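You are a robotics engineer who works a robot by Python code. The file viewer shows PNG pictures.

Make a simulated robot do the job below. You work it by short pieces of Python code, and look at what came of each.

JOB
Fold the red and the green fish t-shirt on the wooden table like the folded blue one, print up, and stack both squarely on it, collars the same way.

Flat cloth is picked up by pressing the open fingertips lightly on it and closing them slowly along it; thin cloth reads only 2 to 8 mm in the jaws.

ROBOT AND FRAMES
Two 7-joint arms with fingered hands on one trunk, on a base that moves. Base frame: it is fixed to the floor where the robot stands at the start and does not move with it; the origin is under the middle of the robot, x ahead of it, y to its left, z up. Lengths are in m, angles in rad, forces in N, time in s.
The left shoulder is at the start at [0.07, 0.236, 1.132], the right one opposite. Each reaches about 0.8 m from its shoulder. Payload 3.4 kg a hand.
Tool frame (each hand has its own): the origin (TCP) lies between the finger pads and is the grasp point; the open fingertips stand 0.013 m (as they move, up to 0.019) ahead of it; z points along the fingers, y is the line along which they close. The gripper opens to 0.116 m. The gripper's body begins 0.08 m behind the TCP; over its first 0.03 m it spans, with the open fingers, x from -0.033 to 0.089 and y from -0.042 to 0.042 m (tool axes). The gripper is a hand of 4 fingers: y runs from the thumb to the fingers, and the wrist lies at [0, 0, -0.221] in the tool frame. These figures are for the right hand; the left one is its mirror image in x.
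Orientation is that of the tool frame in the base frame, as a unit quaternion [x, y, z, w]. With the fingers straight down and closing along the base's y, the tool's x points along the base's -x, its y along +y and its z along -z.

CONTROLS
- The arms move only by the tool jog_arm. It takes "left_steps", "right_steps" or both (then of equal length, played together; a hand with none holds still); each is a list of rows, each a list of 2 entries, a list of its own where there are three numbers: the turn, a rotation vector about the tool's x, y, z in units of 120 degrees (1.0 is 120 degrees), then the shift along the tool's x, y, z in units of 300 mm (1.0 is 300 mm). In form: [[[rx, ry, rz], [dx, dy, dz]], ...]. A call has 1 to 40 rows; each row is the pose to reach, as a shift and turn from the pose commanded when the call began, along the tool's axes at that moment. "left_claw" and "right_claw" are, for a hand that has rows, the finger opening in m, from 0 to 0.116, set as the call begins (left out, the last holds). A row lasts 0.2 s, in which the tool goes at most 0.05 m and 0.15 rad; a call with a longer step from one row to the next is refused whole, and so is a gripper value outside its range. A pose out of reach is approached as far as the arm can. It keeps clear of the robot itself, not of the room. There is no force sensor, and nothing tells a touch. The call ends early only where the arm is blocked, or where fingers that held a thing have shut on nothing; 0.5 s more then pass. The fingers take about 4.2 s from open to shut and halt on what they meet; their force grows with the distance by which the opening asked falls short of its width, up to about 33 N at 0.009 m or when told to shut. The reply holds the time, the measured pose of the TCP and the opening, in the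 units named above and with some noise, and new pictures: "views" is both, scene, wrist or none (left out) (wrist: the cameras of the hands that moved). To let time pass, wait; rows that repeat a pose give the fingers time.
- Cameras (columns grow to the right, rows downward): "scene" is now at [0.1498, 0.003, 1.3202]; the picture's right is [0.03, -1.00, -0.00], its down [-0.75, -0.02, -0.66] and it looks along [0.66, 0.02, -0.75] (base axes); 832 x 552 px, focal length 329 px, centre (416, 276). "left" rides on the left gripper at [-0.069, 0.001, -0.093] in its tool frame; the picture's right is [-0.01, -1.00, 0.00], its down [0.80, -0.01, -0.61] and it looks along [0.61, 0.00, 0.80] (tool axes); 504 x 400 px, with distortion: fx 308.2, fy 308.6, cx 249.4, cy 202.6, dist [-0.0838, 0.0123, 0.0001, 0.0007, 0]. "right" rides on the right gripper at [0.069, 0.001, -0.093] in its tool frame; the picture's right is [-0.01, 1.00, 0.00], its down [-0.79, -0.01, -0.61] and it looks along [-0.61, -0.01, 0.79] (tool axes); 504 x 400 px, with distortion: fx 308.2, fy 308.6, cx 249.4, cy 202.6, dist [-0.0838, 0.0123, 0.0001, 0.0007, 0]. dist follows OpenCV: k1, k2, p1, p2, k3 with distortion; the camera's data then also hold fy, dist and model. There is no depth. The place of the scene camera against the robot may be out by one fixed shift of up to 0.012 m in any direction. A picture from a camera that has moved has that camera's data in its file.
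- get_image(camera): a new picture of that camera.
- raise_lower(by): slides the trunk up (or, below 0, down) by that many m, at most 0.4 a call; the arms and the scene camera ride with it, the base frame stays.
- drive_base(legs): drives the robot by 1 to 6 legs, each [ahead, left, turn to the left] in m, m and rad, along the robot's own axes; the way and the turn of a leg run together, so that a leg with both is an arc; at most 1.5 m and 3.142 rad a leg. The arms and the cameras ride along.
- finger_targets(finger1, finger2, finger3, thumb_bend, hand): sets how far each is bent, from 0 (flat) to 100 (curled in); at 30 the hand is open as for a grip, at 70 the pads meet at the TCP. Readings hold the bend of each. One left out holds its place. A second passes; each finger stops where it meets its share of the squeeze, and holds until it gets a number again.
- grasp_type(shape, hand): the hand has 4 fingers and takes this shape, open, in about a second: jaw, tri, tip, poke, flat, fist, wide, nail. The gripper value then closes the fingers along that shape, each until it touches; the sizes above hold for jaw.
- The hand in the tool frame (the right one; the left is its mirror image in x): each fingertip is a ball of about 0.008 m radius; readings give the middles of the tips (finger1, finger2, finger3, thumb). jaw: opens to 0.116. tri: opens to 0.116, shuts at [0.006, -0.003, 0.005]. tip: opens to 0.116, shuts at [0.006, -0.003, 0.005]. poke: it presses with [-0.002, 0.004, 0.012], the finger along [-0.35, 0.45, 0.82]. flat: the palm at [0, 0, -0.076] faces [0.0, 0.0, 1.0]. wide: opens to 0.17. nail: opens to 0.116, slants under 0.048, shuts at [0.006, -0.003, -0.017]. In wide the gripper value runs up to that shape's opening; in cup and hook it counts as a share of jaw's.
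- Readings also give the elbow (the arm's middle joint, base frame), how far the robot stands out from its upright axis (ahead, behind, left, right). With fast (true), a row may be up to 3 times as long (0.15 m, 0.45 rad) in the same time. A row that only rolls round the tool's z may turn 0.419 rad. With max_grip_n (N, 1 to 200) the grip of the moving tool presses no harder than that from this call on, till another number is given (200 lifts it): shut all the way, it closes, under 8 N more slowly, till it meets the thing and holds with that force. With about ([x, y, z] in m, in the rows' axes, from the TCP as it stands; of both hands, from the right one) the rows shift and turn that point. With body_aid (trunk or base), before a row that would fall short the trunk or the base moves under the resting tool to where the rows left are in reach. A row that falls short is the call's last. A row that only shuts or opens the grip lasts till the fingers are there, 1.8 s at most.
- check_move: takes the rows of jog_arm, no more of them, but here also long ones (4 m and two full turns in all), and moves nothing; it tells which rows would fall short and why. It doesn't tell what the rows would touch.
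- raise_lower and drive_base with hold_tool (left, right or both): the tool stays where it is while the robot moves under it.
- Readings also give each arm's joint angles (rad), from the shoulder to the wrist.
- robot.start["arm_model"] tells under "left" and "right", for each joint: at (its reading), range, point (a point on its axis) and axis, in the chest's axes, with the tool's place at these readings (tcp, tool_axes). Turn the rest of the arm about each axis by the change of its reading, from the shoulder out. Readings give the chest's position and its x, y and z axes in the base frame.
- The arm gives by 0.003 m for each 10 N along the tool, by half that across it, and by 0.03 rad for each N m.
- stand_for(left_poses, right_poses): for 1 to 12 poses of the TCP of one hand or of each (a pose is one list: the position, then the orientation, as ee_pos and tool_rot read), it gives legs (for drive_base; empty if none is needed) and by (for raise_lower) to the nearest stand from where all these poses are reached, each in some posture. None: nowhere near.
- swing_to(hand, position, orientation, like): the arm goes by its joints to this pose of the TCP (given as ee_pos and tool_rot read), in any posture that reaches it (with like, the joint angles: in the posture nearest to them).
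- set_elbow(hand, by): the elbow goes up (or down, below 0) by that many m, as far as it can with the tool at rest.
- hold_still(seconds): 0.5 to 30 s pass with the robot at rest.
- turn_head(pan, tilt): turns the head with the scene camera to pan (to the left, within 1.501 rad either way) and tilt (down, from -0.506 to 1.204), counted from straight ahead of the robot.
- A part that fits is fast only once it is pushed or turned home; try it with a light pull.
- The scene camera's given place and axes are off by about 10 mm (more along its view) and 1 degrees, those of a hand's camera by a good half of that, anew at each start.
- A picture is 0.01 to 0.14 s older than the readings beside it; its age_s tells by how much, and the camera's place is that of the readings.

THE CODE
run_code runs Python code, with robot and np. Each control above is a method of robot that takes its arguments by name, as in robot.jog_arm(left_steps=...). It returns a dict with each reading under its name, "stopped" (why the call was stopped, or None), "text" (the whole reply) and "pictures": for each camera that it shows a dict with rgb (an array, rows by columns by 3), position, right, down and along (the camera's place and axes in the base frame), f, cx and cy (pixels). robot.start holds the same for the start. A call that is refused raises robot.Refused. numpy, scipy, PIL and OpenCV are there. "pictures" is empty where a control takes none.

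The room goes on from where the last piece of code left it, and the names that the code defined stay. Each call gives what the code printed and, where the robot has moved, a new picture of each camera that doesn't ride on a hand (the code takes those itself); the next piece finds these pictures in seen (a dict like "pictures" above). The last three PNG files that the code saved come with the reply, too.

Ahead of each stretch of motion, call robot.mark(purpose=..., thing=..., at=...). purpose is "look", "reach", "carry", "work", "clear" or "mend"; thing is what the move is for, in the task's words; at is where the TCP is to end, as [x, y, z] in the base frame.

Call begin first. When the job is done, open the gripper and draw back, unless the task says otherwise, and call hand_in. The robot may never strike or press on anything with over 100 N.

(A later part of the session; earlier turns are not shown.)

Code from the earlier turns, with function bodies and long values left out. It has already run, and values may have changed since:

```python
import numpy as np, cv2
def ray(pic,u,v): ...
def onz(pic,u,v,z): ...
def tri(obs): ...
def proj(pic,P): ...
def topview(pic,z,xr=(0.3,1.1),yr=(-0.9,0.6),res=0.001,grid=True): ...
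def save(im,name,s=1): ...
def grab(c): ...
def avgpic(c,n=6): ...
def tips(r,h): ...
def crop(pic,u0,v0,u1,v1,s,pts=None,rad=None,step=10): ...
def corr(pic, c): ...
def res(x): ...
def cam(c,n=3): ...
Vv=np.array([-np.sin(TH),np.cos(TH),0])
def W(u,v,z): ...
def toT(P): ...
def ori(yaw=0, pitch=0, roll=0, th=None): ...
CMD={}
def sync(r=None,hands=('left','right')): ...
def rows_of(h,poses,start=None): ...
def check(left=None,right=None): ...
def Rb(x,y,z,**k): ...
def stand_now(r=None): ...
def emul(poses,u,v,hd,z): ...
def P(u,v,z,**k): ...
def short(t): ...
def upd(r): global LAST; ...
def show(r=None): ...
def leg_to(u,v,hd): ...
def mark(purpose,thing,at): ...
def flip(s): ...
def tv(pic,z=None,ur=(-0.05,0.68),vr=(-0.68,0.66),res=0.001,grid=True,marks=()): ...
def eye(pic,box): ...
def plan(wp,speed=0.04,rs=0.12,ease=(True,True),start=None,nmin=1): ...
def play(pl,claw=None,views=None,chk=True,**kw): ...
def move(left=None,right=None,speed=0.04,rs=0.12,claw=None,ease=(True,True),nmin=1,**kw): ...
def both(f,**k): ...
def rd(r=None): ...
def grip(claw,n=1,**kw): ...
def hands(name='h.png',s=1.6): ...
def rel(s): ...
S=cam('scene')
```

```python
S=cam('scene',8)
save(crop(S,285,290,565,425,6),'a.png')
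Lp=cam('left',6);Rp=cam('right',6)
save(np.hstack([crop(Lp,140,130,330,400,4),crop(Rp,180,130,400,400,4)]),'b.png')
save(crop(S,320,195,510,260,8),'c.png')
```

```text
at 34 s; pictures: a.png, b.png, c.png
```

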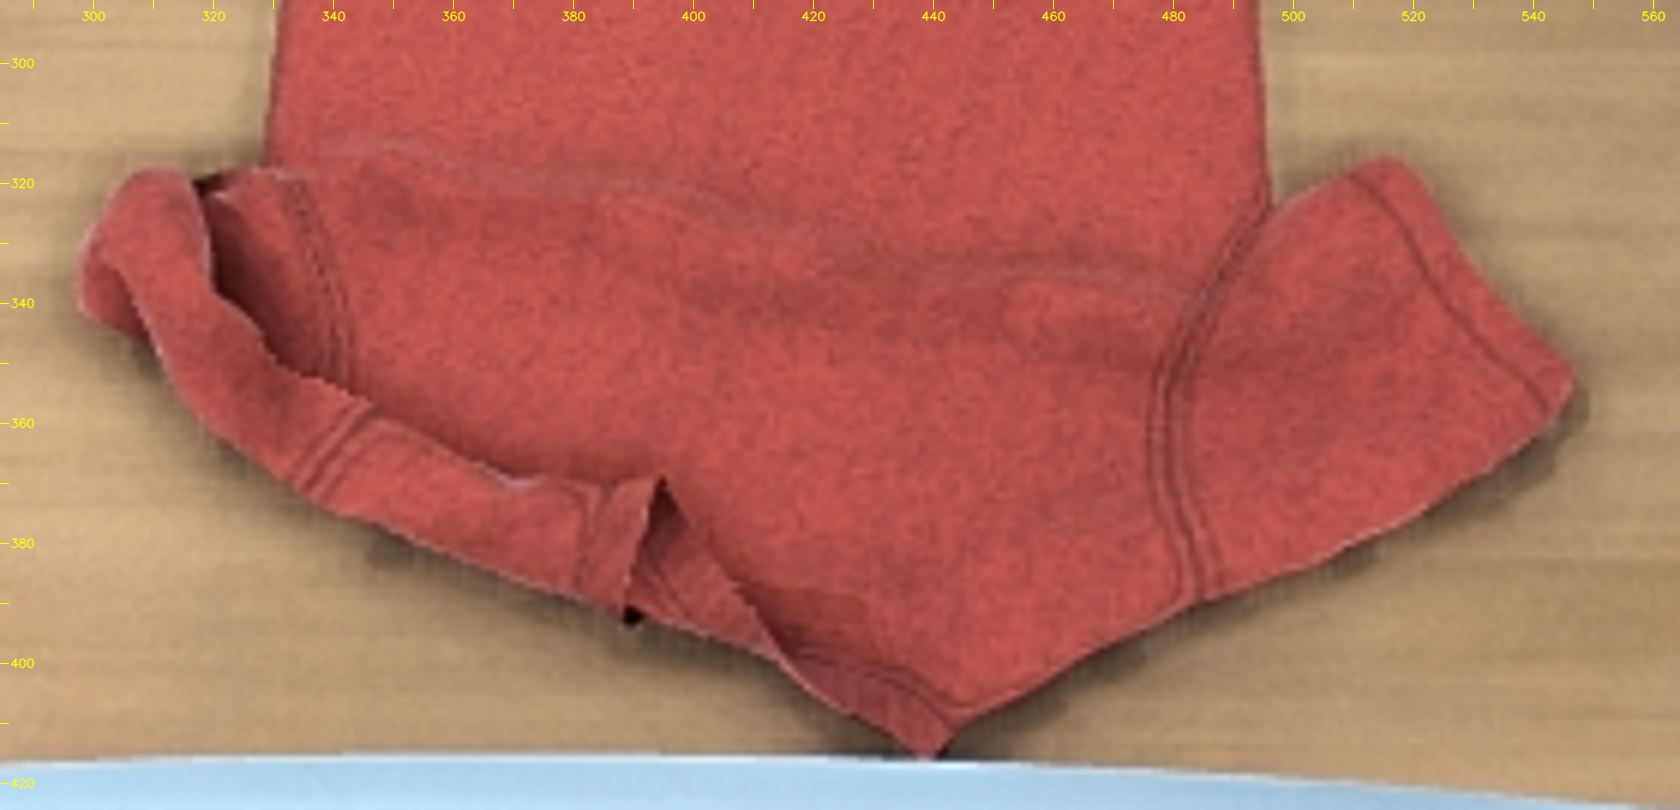

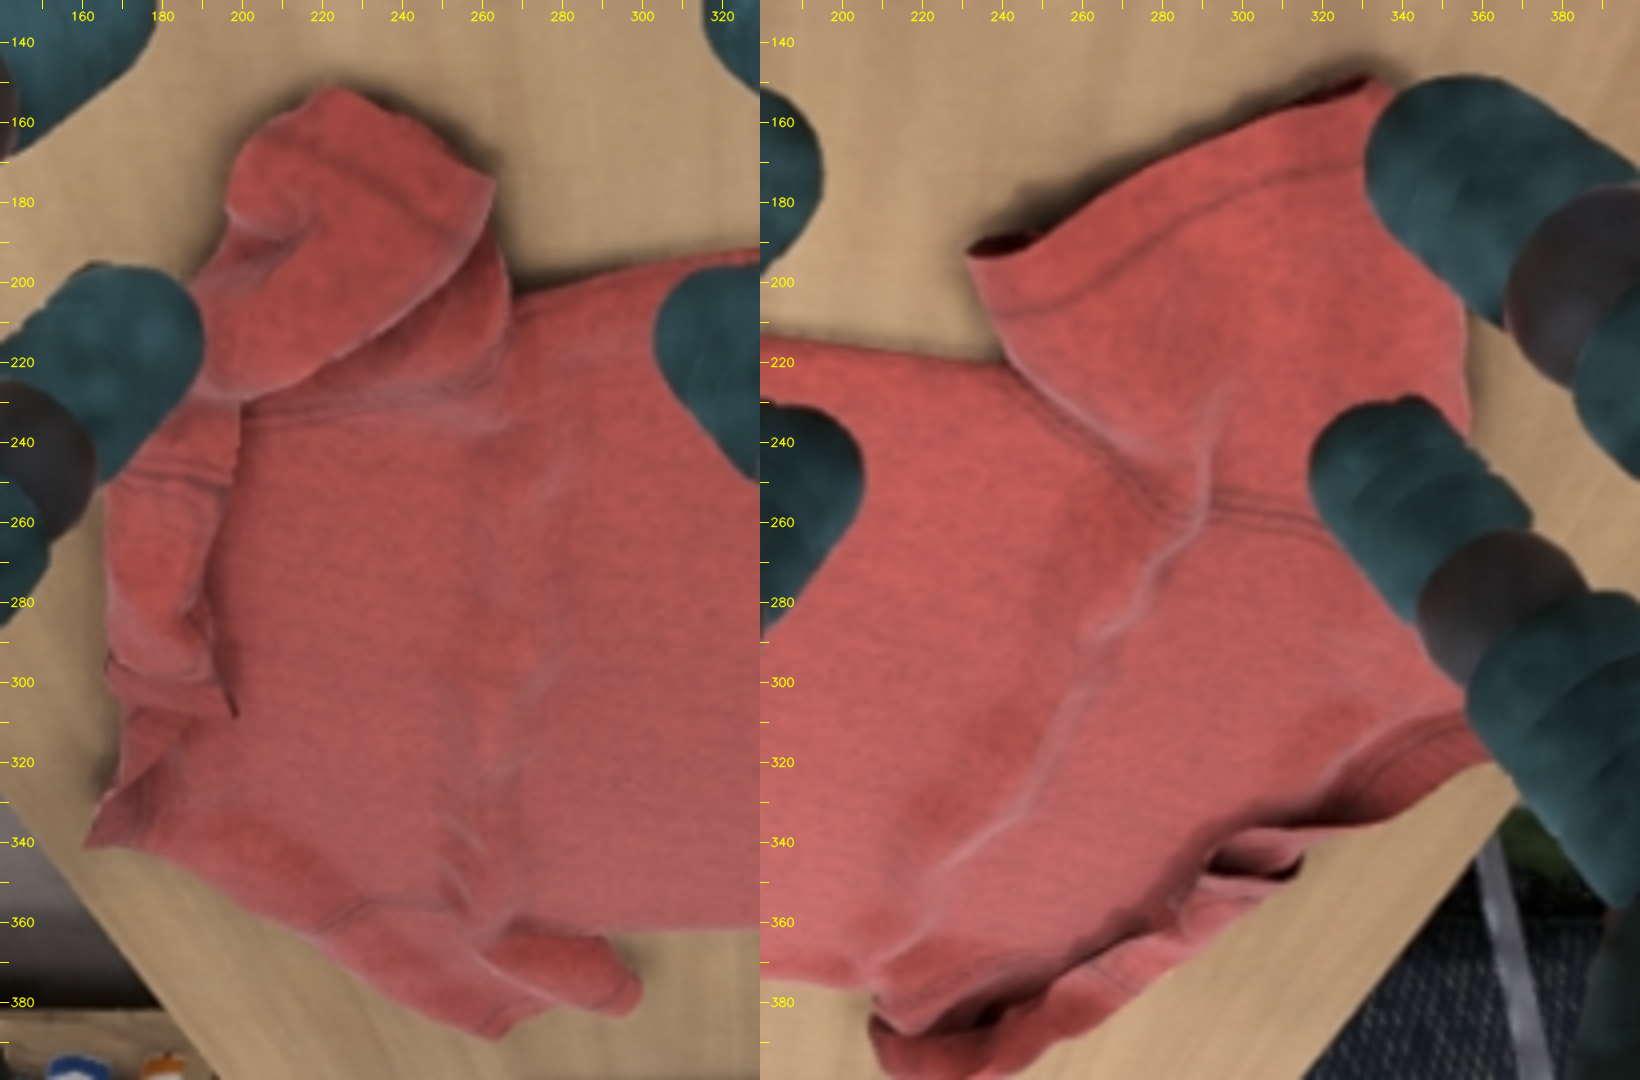

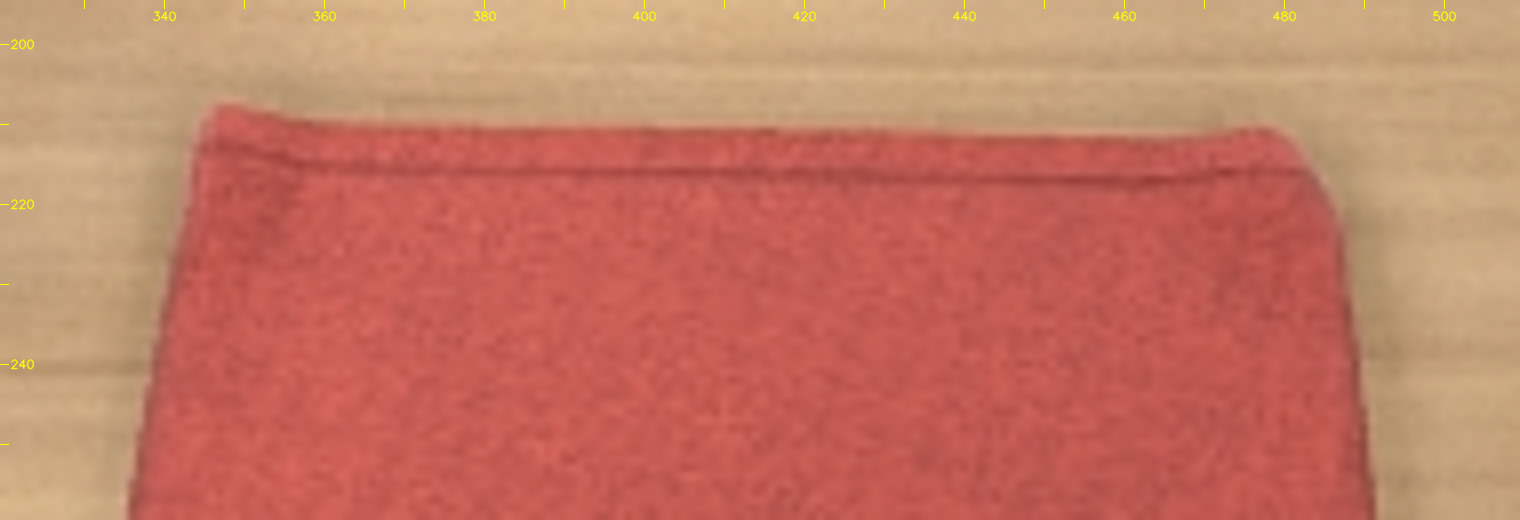

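```python
for nm,a,b in (('corner',(316,319),(263,174)),('cuff low',(298,338),(223,151)),('seam top',(345,357),(198,251)),('neck',(394,370),(199,309))):
    p,e=tri([(S,*a),(Lp,*b)]);print(nm,toT(p),e)
def arc(u,v0,v1,h,z0=0.813,z1=0.825,n=8,roll=(0,0),yaw=(0,0),u1=None,pitch=0):
    out=[];u1=u if u1 is None else u1
    for i in range(1,n+1):
        a=np.pi*i/n;f=(1-np.cos(a))/2
        out.append(P(u+(u1-u)*f,v0+(v1-v0)*f,z0+(z1-z0)*f+h*np.sin(a),roll=roll[0]+(roll[1]-roll[0])*i/n,yaw=yaw[0]+(yaw[1]-yaw[0])*i/n,pitch=pitch))
    return out
for dz in (0,0.05):
  for du in (0,0.04):
    far=[P(0.40,0.18,0.9,yaw=20),P(0.448,0.145,0.86),P(0.448,0.145,0.813)]+arc(0.448,0.145,0.035,0.045,roll=(0,0))
    near=[P(0.20,0.0,0.88,yaw=40),P(0.165,0.225,0.86),P(0.165,0.225,0.813)]+arc(0.165,0.225,-0.045,0.10,roll=(0,25))
    print(dz,du,short(check(emul(far,-0.112+du,0,0,1.234+dz),emul(near,-0.112+du,0,0,1.234+dz))))
```

```text
corner [0.2131 0.1899 0.7964] [0.001, 0.001]
cuff low [0.1795 0.2174 0.7939] [0.0055, 0.0055]
seam top [0.1376 0.1212 0.8126] [0.0027, 0.0027]
neck [0.1144 0.0315 0.8187] [0.0028, 0.0028]
0 0 right hand would fall short: row 2, 3, 4 (row 2: the arm would meet the robot's body; short by 0.037 m and 0.105 rad; another posture of the arm reaches the last pose; with body_aid the robot looks for a place from which the rows 
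0 0.04 right hand would fall short: row 2, 3, 4 (row 2: the arm would meet the robot's body; short by 0.041 m and 0.122 rad; another posture of the arm reaches the last pose; with body_aid the robot looks for a place from which the rows 
0.05 0 right hand would fall short: row 2, 3, 4 (row 2: the arm would meet the robot's body; short by 0.047 m and 0.14 rad; another posture of the arm reaches the last pose; with body_aid the robot looks for a place from which the rows a
0.05 0.04 right hand would fall short: row 2, 3, 4 (row 2: the arm would meet the robot's body; short by 0.05 m and 0.157 rad; another posture of the arm reaches the last pose; with body_aid the robot looks for a place from which the rows a
at 34 s; pictures: scene
```

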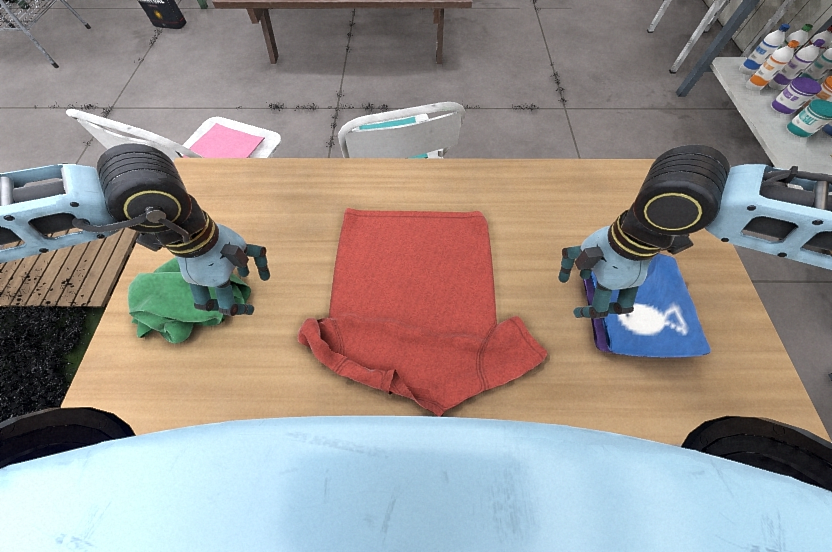

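```python
import re,itertools
def ok(t): return 'every row is in reach' in t and 'fall short' not in t
def brief(t):
    if ok(t): return 'OK'
    return ' | '.join(re.sub(r'would fall short|\(1 is at the shoulder\)','',l)[:120] for l in t.split('\n') if 'fingertips' not in l)
def foldL(nearroll=0,yawn=0,yawf=0):
    far=[P(0.448,0.145,0.86,yaw=yawf),P(0.448,0.145,0.813,yaw=yawf)]+arc(0.448,0.145,0.035,0.045,yaw=(yawf,yawf),n=4)
    near=[P(0.165,0.225,0.86,yaw=yawn),P(0.165,0.225,0.813,yaw=yawn)]+arc(0.165,0.225,-0.045,0.10,roll=(0,nearroll),yaw=(yawn,yawn),n=4)
    return far,near
far,near=foldL()
for (u,v,hd,z) in [(-0.11,0,20,1.2),(-0.07,0,20,1.23),(-0.07,-0.03,25,1.23),(-0.07,0.05,15,1.23),(-0.07,0.12,0,1.23),(-0.10,0.10,10,1.18)]:
    print('Lnear',u,v,hd,z,brief(check(emul(near,u,v,hd,z),emul(far,u,v,hd,z))))
for (u,v,hd,z) in [(-0.11,0.06,0,1.2),(-0.09,0.1,0,1.2),(-0.09,0.15,-10,1.23),(-0.09,0.2,-20,1.23),(-0.07,0.25,-30,1.23)]:
    print('Lfar',u,v,hd,z,brief(check(emul(far,u,v,hd,z),emul(near,u,v,hd,z))))
```

```text
Lnear -0.11 0 20 1.2 OK
Lnear -0.07 0 20 1.23 OK
Lnear -0.07 -0.03 25 1.23 OK
Lnear -0.07 0.05 15 1.23 OK
Lnear -0.07 0.12 0 1.23 OK
Lnear -0.1 0.1 10 1.18 left hand : row 6 (row 6: the arm would meet the robot's body; short by 0.014 m and 0.0 rad; the last pose is in reach w
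Lfar -0.11 0.06 0 1.2 OK
Lfar -0.09 0.1 0 1.2 OK
Lfar -0.09 0.15 -10 1.23 OK
Lfar -0.09 0.2 -20 1.23 OK
Lfar -0.07 0.25 -30 1.23 OK
at 34 s; pictures: scene
```

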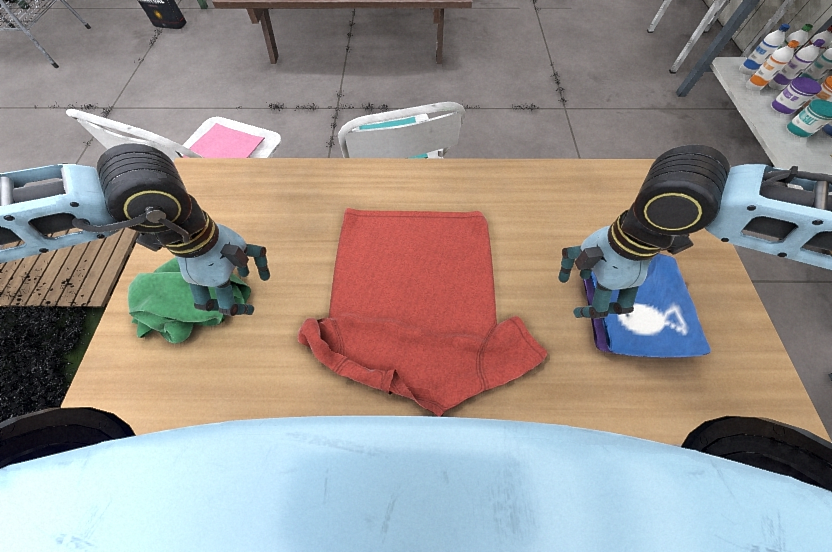

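```python
def dens(pl,n=200):
    pl=np.array(pl,float);d=np.r_[0,np.cumsum(np.linalg.norm(np.diff(pl,axis=0),axis=1))];t=np.linspace(0,d[-1],n)
    return np.stack([np.interp(t,d,pl[:,0]),np.interp(t,d,pl[:,1])],1)
A=[(316,319),(319,327),(319,337),(325,342),(331,351),(338,353),(345,357),(358,363),(370,369),(383,370),(394,370)]
B=dens([(263,174),(259,186),(250,197),(236,209),(222,220),(210,227),(199,230),(198,251),(193,268),(190,285),(194,298),(199,309)])
for a in A:
    c=[tri([(S,*a),(Lp,*b)]) for b in B];c=[x for x in c if 0.79<x[0][2]<0.85];p,e=min(c,key=lambda x:x[1][0]);print(a,toT(p),e)
S_prev=S
mark('reach','red t-shirt left sleeve and hem corner',W(0.18,0.19,0.82))
r=upd(robot.drive_base(legs=[leg_to(-0.10,0,20)]));sync();show()
S=cam('scene',6);save(tv(S),'t0.png');Lp,Rp=hands()
uv=proj(S,W(0.15,0.13,0.81)).astype(int);save(crop(S,uv[0]-80,uv[1]-70,uv[0]+100,uv[1]+80,7),'a.png')
```

```text
(316, 319) [0.206  0.1845 0.8144] [0.0, 0.0]
(319, 327) [0.1878 0.174  0.8227] [0.0001, 0.0001]
(319, 337) [0.1656 0.168  0.8341] [0.0001, 0.0001]
(325, 342) [0.1593 0.1588 0.8243] [0.0, 0.0]
(331, 351) [0.1472 0.1481 0.8133] [0.0017, 0.0017]
(338, 353) [0.1446 0.1383 0.8027] [0.0, 0.0]
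(345, 357) [0.1393 0.1264 0.7941] [0.0, 0.0]
(358, 363) [0.13   0.1015 0.7906] [0.0009, 0.0009]
(370, 369) [0.1191 0.0784 0.7908] [0.0009, 0.0009]
(383, 370) [0.1132 0.053  0.8098] [0.0001, 0.0001]
(394, 370) [0.113  0.0331 0.8123] [0.0001, 0.0001]
left T [0.1227 0.3724 0.9282] err [0. 0. 0.] rot err 0.000 w 0.0452 bend [54.0, 55.0, 54.0, 54.0] q [ 1.7   1.35 -2.02  2.3  -1.72  1.34  0.78]
right T [ 0.3086 -0.1338  0.9297] err [0. 0. 0.] rot err 0.000 w 0.0455 bend [54.0, 54.0, 54.0, 54.0] q [ 1.65  1.33 -1.96  2.3   1.41 -1.36 -2.34]
t 35.2 stand [-0.0962  0.0019  1.2338] hd 20.1
at 35 s; pictures: scene, t0.png, h.png, a.png
```

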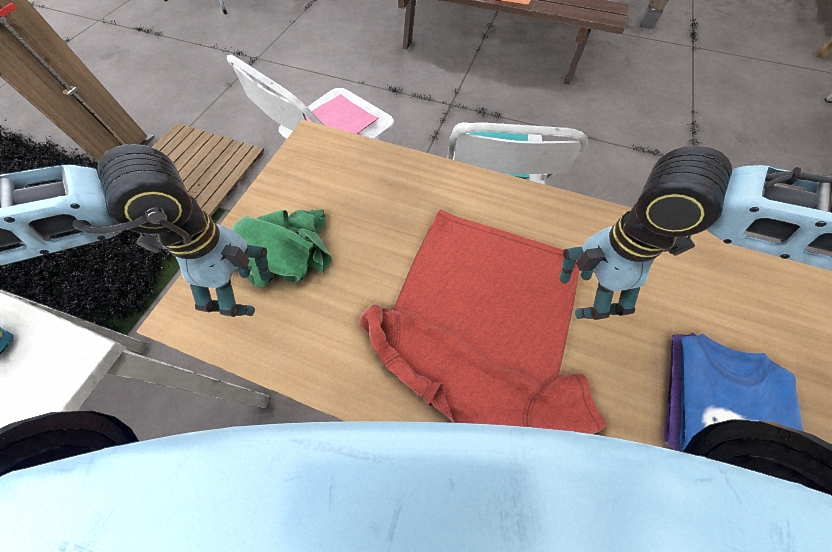

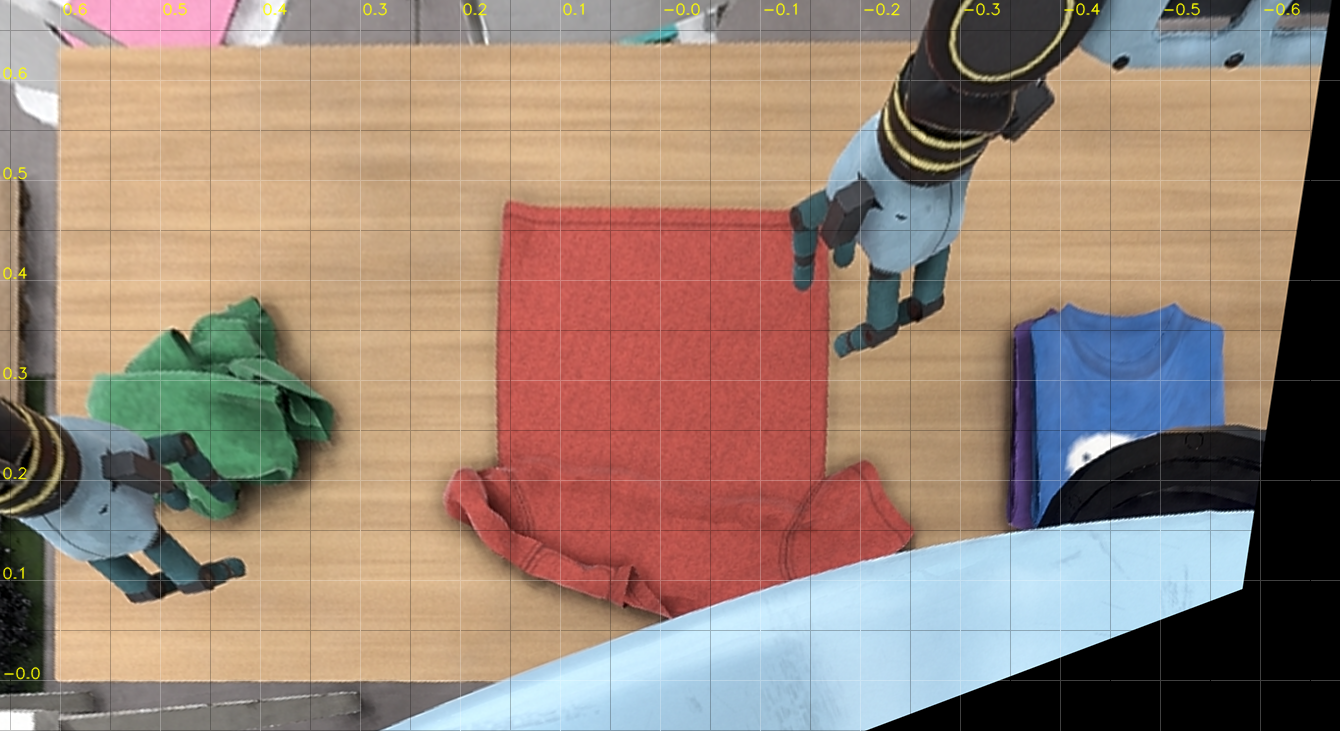

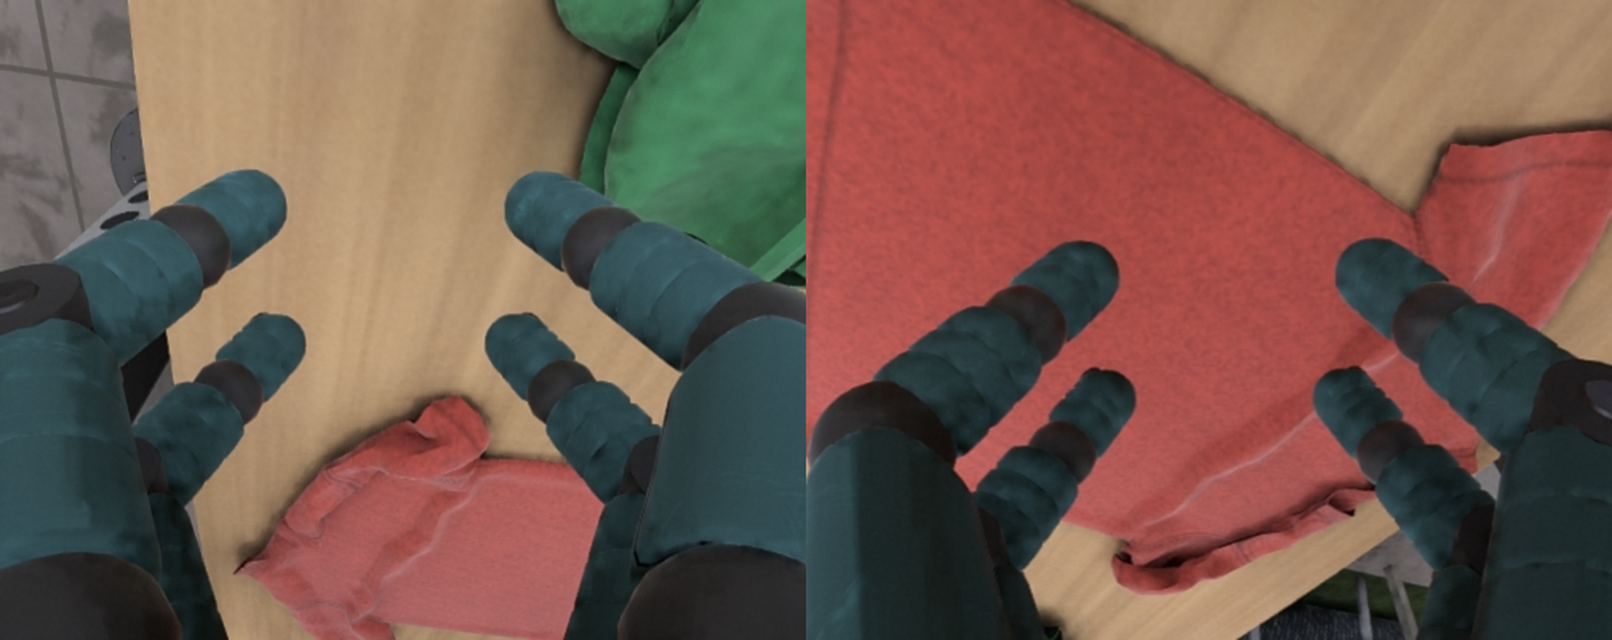

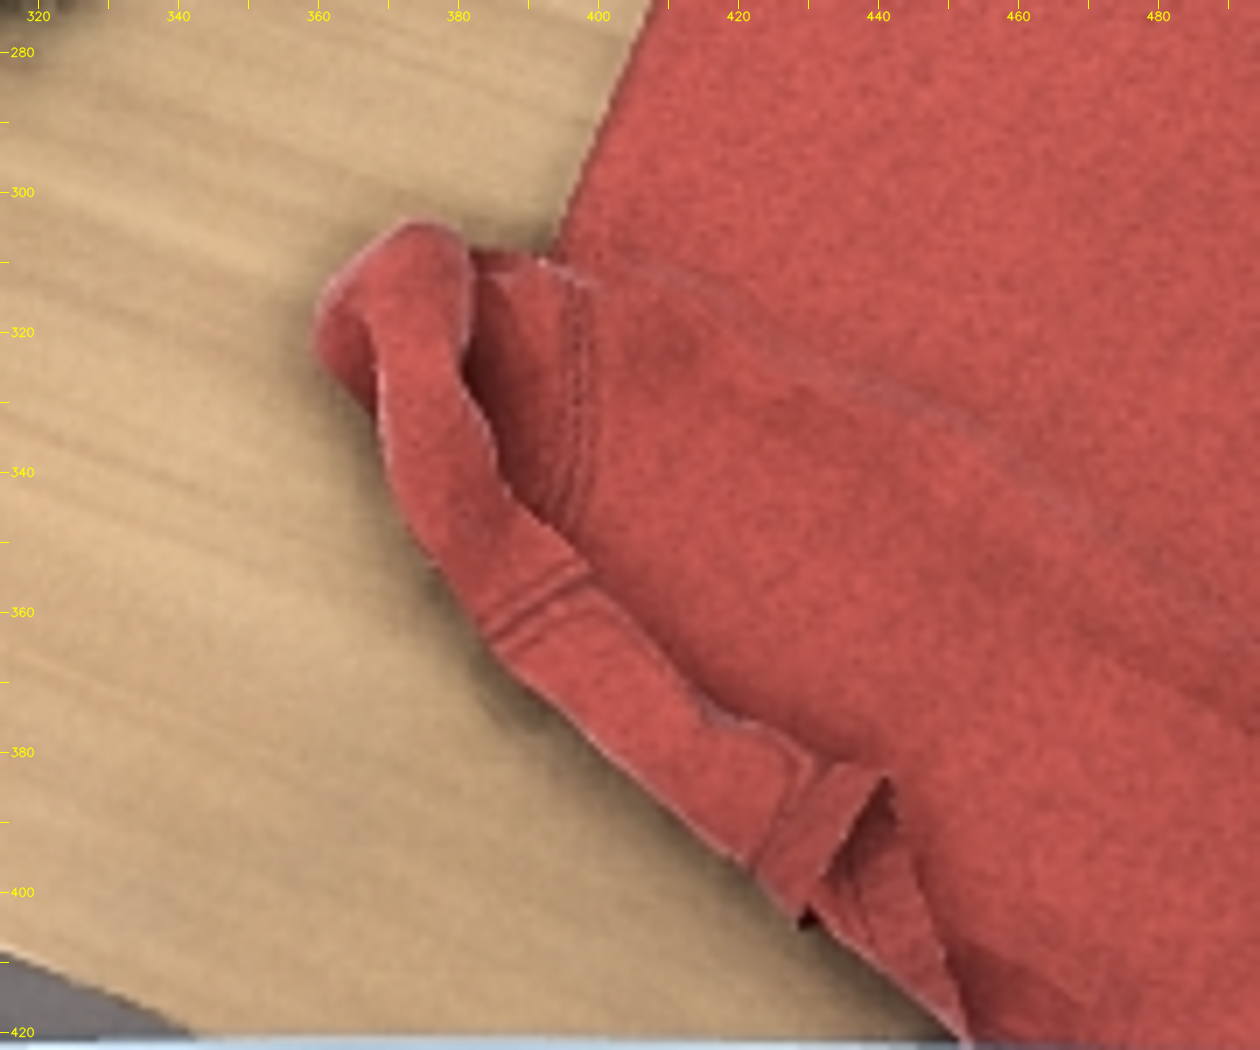

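```python
r=move(left=[P(0.17,0.23,0.89,yaw=35),P(0.18,0.186,0.86,yaw=15)],right=[P(0.42,0.08,0.90,yaw=30),P(0.445,0.142,0.87,yaw=0)],claw={'left':0.045,'right':0.036});show()
Lp,Rp=hands()
Lp=cam('left',4);Rp=cam('right',4)
save(np.hstack([tv(Lp,0.82,ur=(0.05,0.3),vr=(0.05,0.3),res=0.0004),tv(Rp,0.802,ur=(0.3,0.55),vr=(0.02,0.27),res=0.0004)]),'t0.png')
```

```text
left T [0.1808 0.1869 0.8598] err [ 0.0007  0.0009 -0.0002] rot err 0.003 w 0.0452 bend [54.0, 55.0, 54.0, 54.0] q [ 1.52  0.54 -2.05  2.11 -1.88  1.17 -0.01]
right T [0.4455 0.1424 0.8695] err [ 0.0005  0.0005 -0.0005] rot err 0.005 w 0.0356 bend [58.0, 58.0, 58.0, 58.0] q [ 1.4   0.15 -1.78  0.97  1.55 -1.28 -0.38]
t 39.6 stand [-0.0948  0.0033  1.2344] hd 20.0
Traceback (most recent call last):
  File "code22", line 5, in <module>
    save(np.hstack([tv(Lp,0.82,ur=(0.05,0.3),vr=(0.05,0.3),res=0.0004),tv(Rp,0.802,ur=(0.3,0.55),vr=(0.02,0.27),res=0.0004)]),'t0.png')
         ~~~~~~~~~^^^^^^^^^^^^^^^^^^^^^^^^^^^^^^^^^^^^^^^^^^^^^^^^^^^^^^^^^^^^^^^^^^^^^^^^^^^^^^^^^^^^^^^^^^^^^^^^^^^^^^^^^^^
ValueError: all the input array dimensions except for the concatenation axis must match exactly, but along dimension 0, the array at index 0 has size 625 and the array at index 1 has size 626
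at 40 s; pictures: scene, h.png
```

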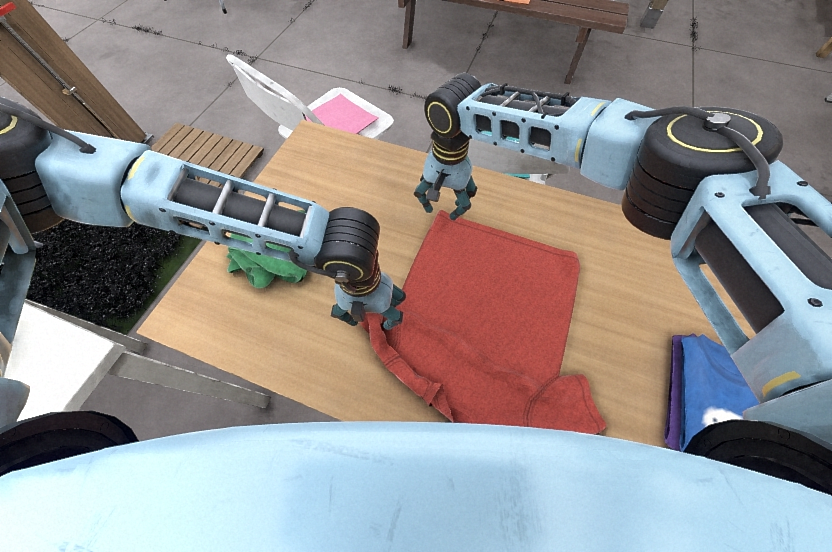

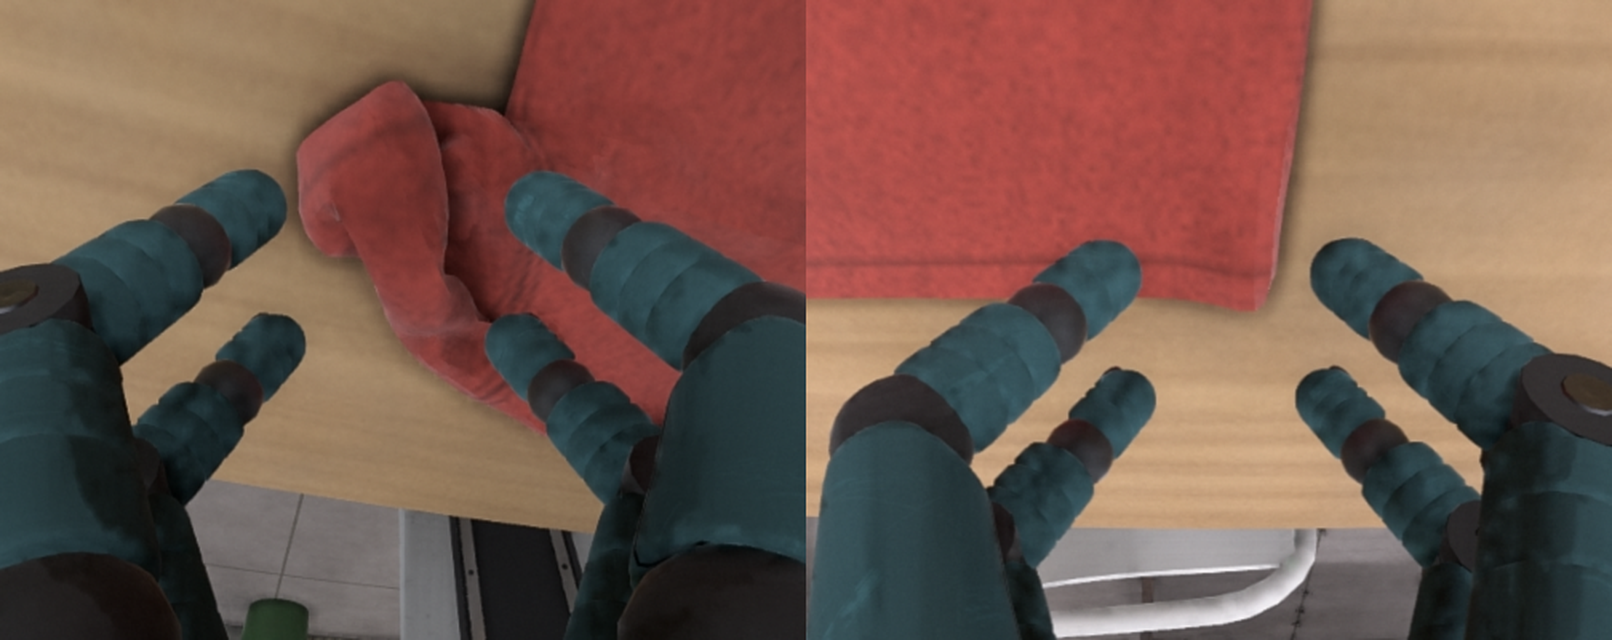

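```python
def hs(ims):
    H=max(i.shape[0] for i in ims);return np.hstack([np.pad(i,((0,H-i.shape[0]),(0,0),(0,0))) for i in ims])
move(left=[P(0.181,0.185,0.824,yaw=15)],speed=0.02)
r=grip({'left':0.0});rd()
Lp1=cam('left',1)
mark('work','red t-shirt: unroll the left sleeve',W(0.125,0.22,0.84))
r=move(left=[P(0.172,0.192,0.855,yaw=22),P(0.145,0.208,0.865,yaw=42),P(0.122,0.218,0.845,yaw=58)],speed=0.018);rd()
Lp=cam('left',2);save(hs([Lp1['rgb'],Lp['rgb']]),'h.png',1.6)
S=cam('scene',4);uv=proj(S,W(0.15,0.13,0.81)).astype(int);save(crop(S,uv[0]-80,uv[1]-70,uv[0]+100,uv[1]+80,6),'a.png')
```

```text
left cmd z 0.8240 err [ 0.0002  0.0011 -0.0001] rot [-0.002  0.002  0.   ] w 0.0 bend [69.0, 68.0, 70.0, 70.0] tipz [0.8176 0.8183 0.8176 0.8181]
right cmd z 0.8700 err [ 0.0006  0.001  -0.0002] rot [ 0.004 -0.002 -0.   ] w 0.0356 bend [58.0, 58.0, 58.0, 58.0] tipz [0.8638 0.8657 0.8656 0.8647]
left cmd z 0.8450 err [0.0007 0.0007 0.    ] rot [-0.001  0.002  0.   ] w 0.0 bend [69.0, 68.0, 70.0, 70.0] tipz [0.8387 0.8393 0.8387 0.8394]
right cmd z 0.8700 err [ 0.0005  0.0012 -0.0002] rot [ 0.004 -0.002 -0.   ] w 0.0356 bend [58.0, 58.0, 58.0, 58.0] tipz [0.8638 0.8657 0.8656 0.8647]
at 46 s; pictures: scene, h.png, a.png
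```

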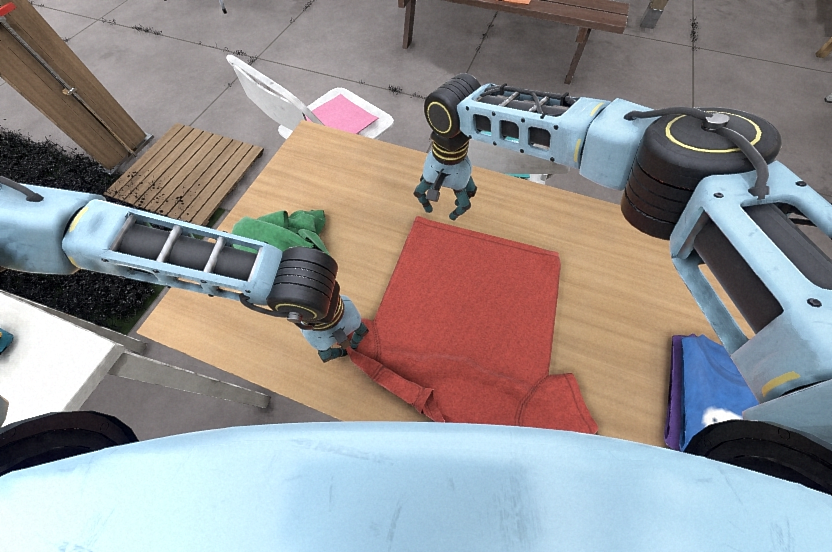

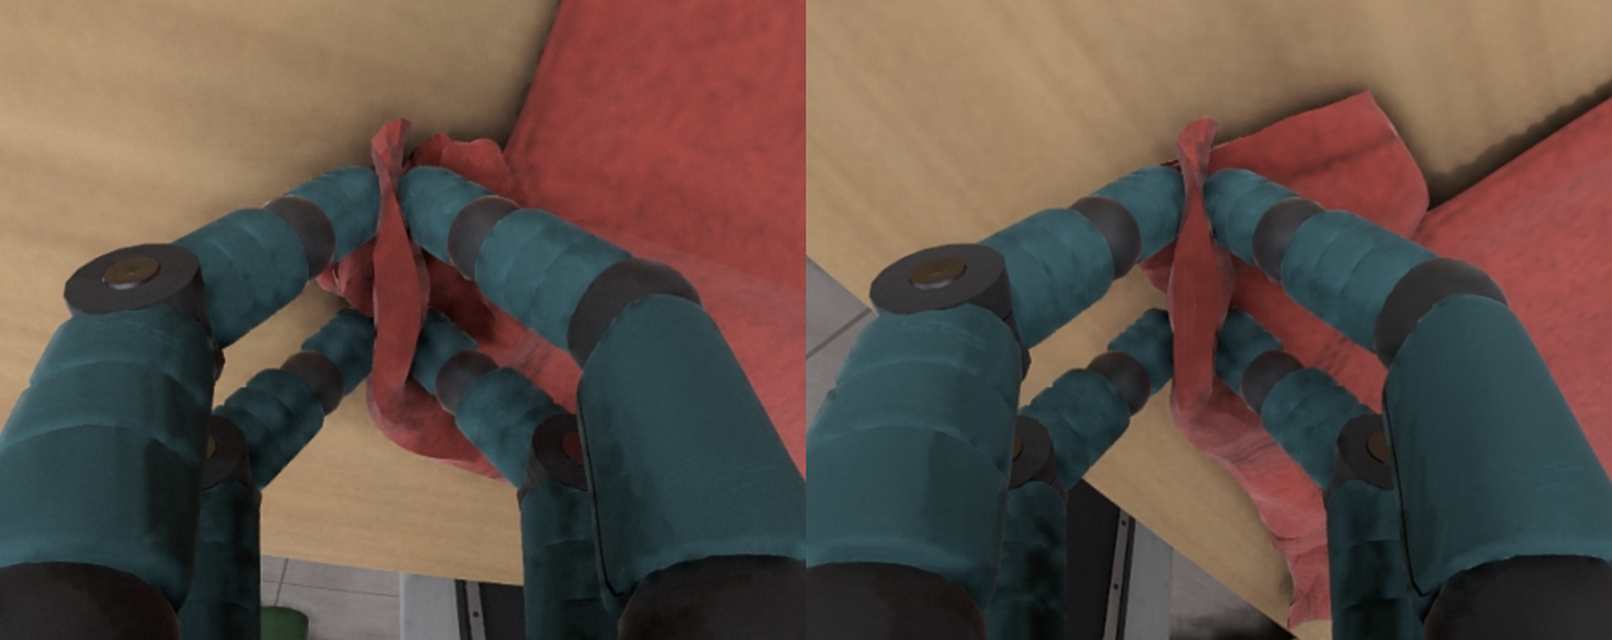

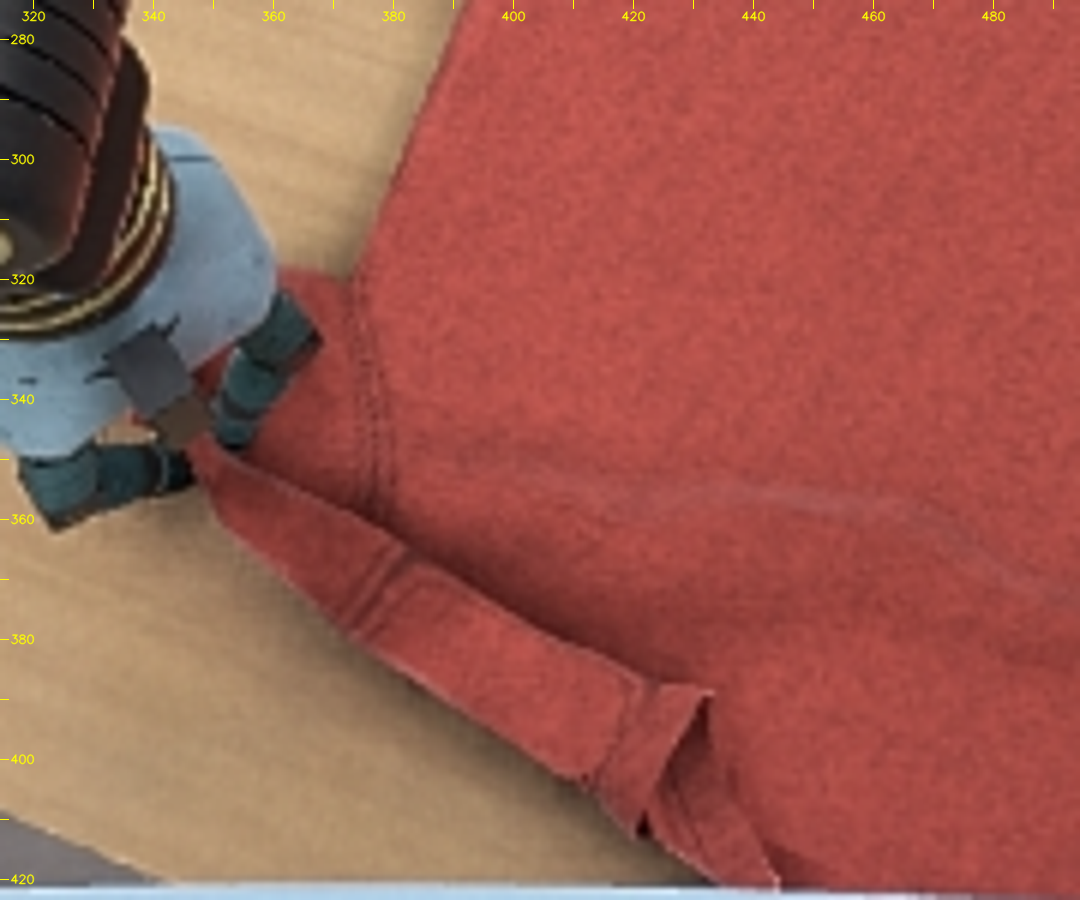

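```python
def tipP(u,v,z,side,w,**k):
    # pose that puts the middle of one side's two tips (side=+1 fingers, -1 thumb) at u,v,z
    R=ori(**k);return (W(u,v,z)-R.apply([0,side*(w/2+0.008),0.005]),R)
seq=[P(0.122-0.002*i,0.218+0.0008*i,0.845-0.003*i,yaw=58) for i in range(1,7)]
seq+=plan({'left':[P(0.105,0.222,0.86,yaw=60,pitch=-5),tipP(0.15,0.125,0.86,-1,0.06,yaw=68,pitch=-22)]},speed=0.03,start={'left':seq[-1]})['left']
r=play({'left':seq},claw={'left':0.06});rd()
Lp=cam('left',3);S=cam('scene',4)
save(hs([tv(Lp,0.808,ur=(-0.02,0.28),vr=(-0.05,0.32),res=0.0005),tv(S,0.808,ur=(-0.02,0.28),vr=(-0.05,0.32),res=0.0005)]),'t0.png');save(Lp['rgb'],'h.png',2)
```

```text
left cmd z 0.8778 err [ 0.0004  0.0004 -0.    ] rot [-0.004  0.006 -0.003] w 0.0601 bend [49.0, 49.0, 49.0, 49.0] tipz [0.8836 0.8907 0.8625 0.8574]
right cmd z 0.8700 err [ 0.0006  0.001  -0.0002] rot [ 0.004 -0.002 -0.   ] w 0.0356 bend [58.0, 58.0, 58.0, 58.0] tipz [0.8638 0.8657 0.8656 0.8647]
at 49 s; pictures: scene, t0.png, h.png
```

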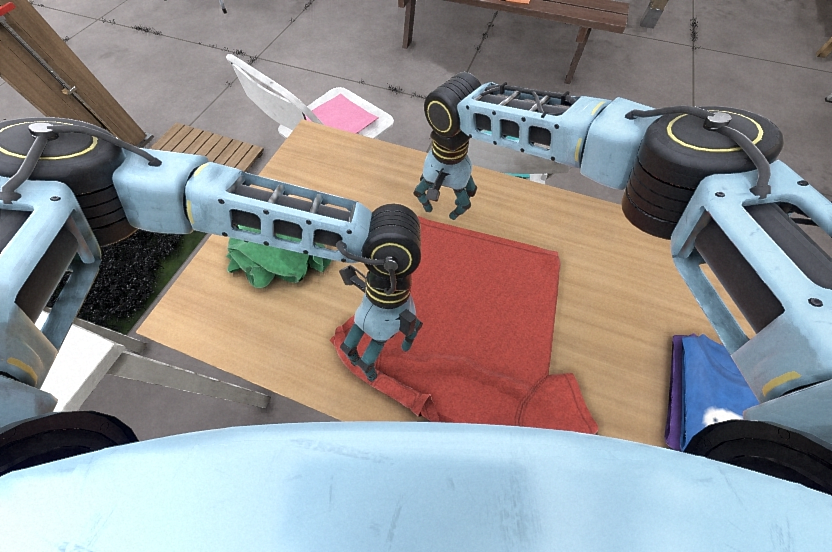

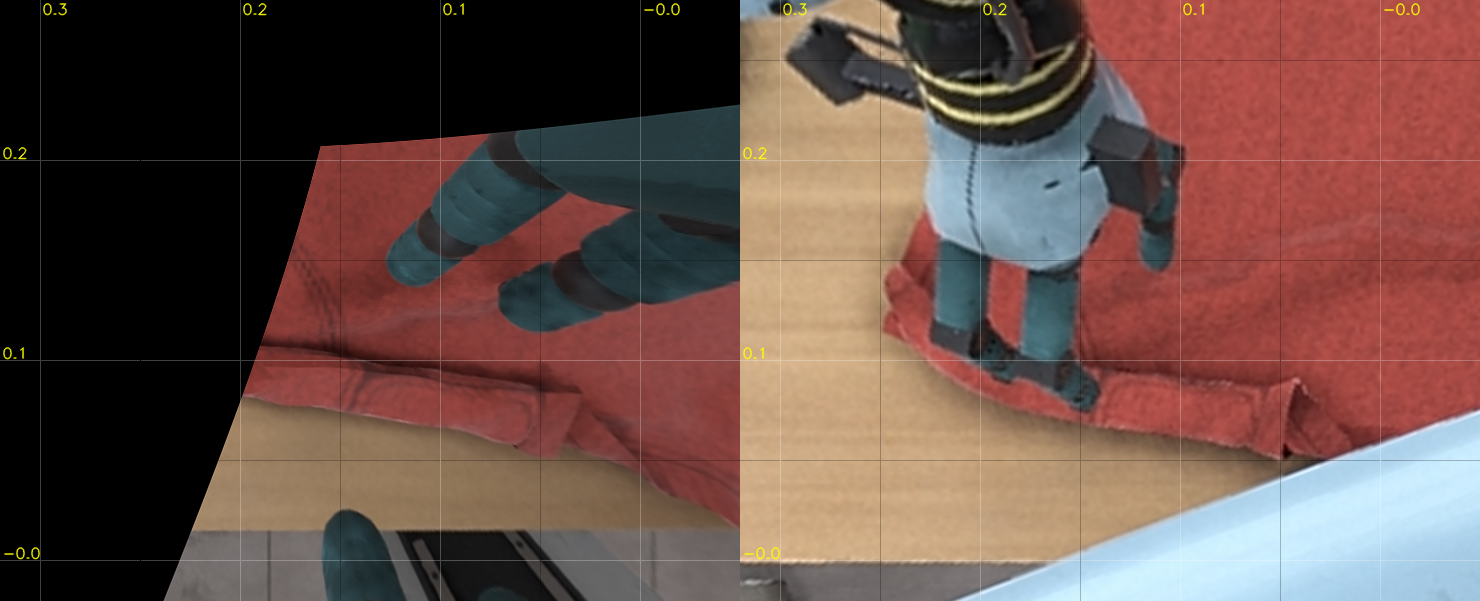

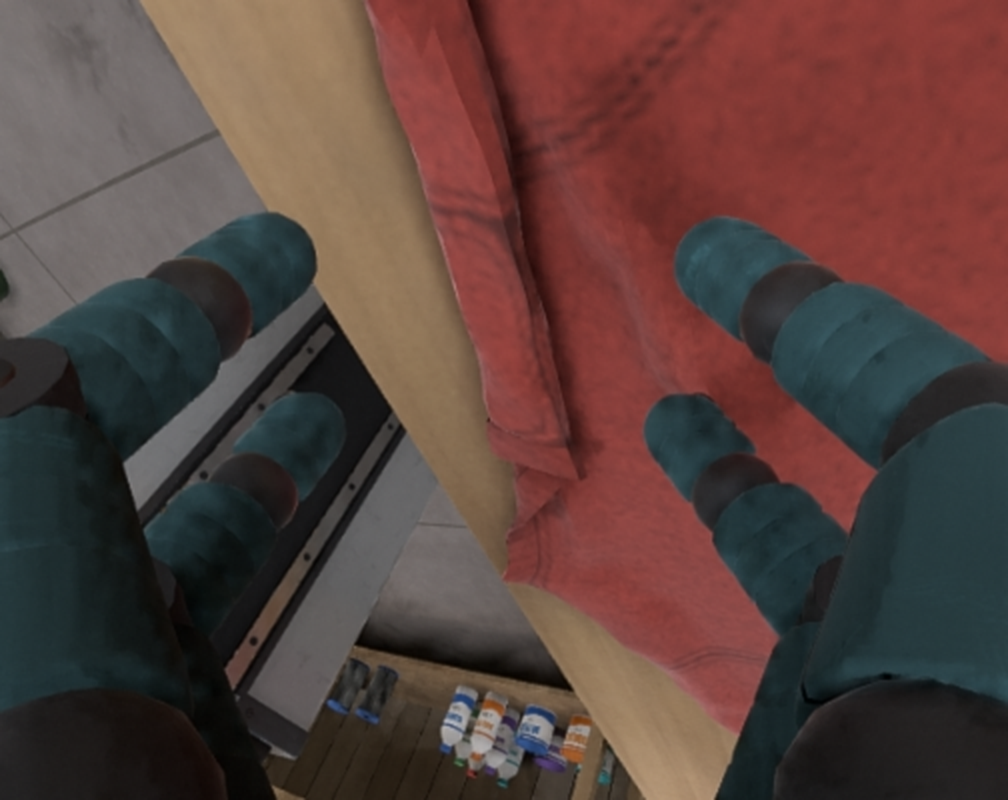

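```python
Rp=cam('right',3)
save(hs([tv(Rp,0.802,ur=(0.3,0.55),vr=(0.02,0.27),res=0.0005),tv(S,0.802,ur=(0.0,0.55),vr=(-0.3,0.3),res=0.0007)]),'t0.png')
```

```text
at 49 s; pictures: t0.png
```

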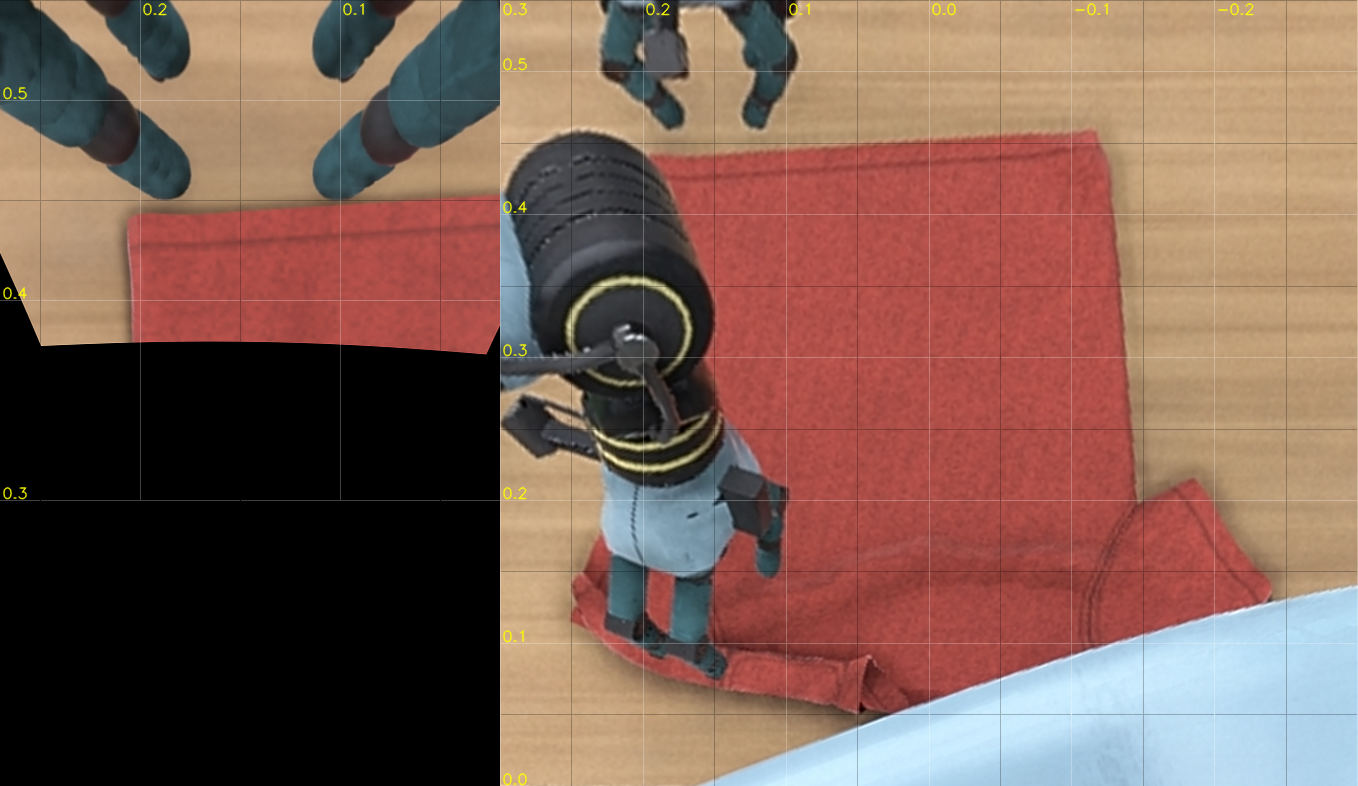

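```python
ZP=0.8125
mark('reach','red t-shirt left hem corner',W(0.411,0.188,ZP))
r=move(right=[P(0.414,0.185,0.84,yaw=4),P(0.411,0.188,0.822,yaw=4),P(0.411,0.188,ZP,yaw=4)],left=[tipP(0.13,0.118,0.835,-1,0.06,yaw=80,pitch=-24),tipP(0.122,0.115,0.818,-1,0.06,yaw=86,pitch=-25),tipP(0.119,0.115,0.8115,-1,0.06,yaw=86,pitch=-25)],speed=0.015);rd()
def closeseq(h,shift,w):
    p,R=CMD[h];n=int(np.ceil(w/0.0276/0.2));return [(p+np.asarray(shift)*min(1,(i+1)/n),R) for i in range(n+1)]
r=play({'right':closeseq('right',-0.016*Vv,0.036)},claw={'right':0.0});rd()
Lp,Rp=hands()
```

```text
left cmd z 0.8321 err [ 0.0003 -0.0002 -0.0001] rot [0.002 0.    0.001] w 0.0601 bend [49.0, 49.0, 49.0, 49.0] tipz [0.8427 0.8454 0.8119 0.8112]
right cmd z 0.8125 err [0.0005 0.0006 0.0023] rot [0.006 0.002 0.002] w 0.0361 bend [58.0, 58.0, 58.0, 57.0] tipz [0.8088 0.8106 0.8106 0.8098]
left cmd z 0.8321 err [ 0.0001  0.0001 -0.0001] rot [0.003 0.002 0.001] w 0.0601 bend [49.0, 49.0, 49.0, 49.0] tipz [0.8427 0.8453 0.812  0.8112]
right cmd z 0.8125 err [0.0009 0.0008 0.0031] rot [ 0.004 -0.002  0.002] w 0.0 bend [70.0, 70.0, 69.0, 70.0] tipz [0.8097 0.8091 0.8112 0.8117]
at 53 s; pictures: scene, h.png
```

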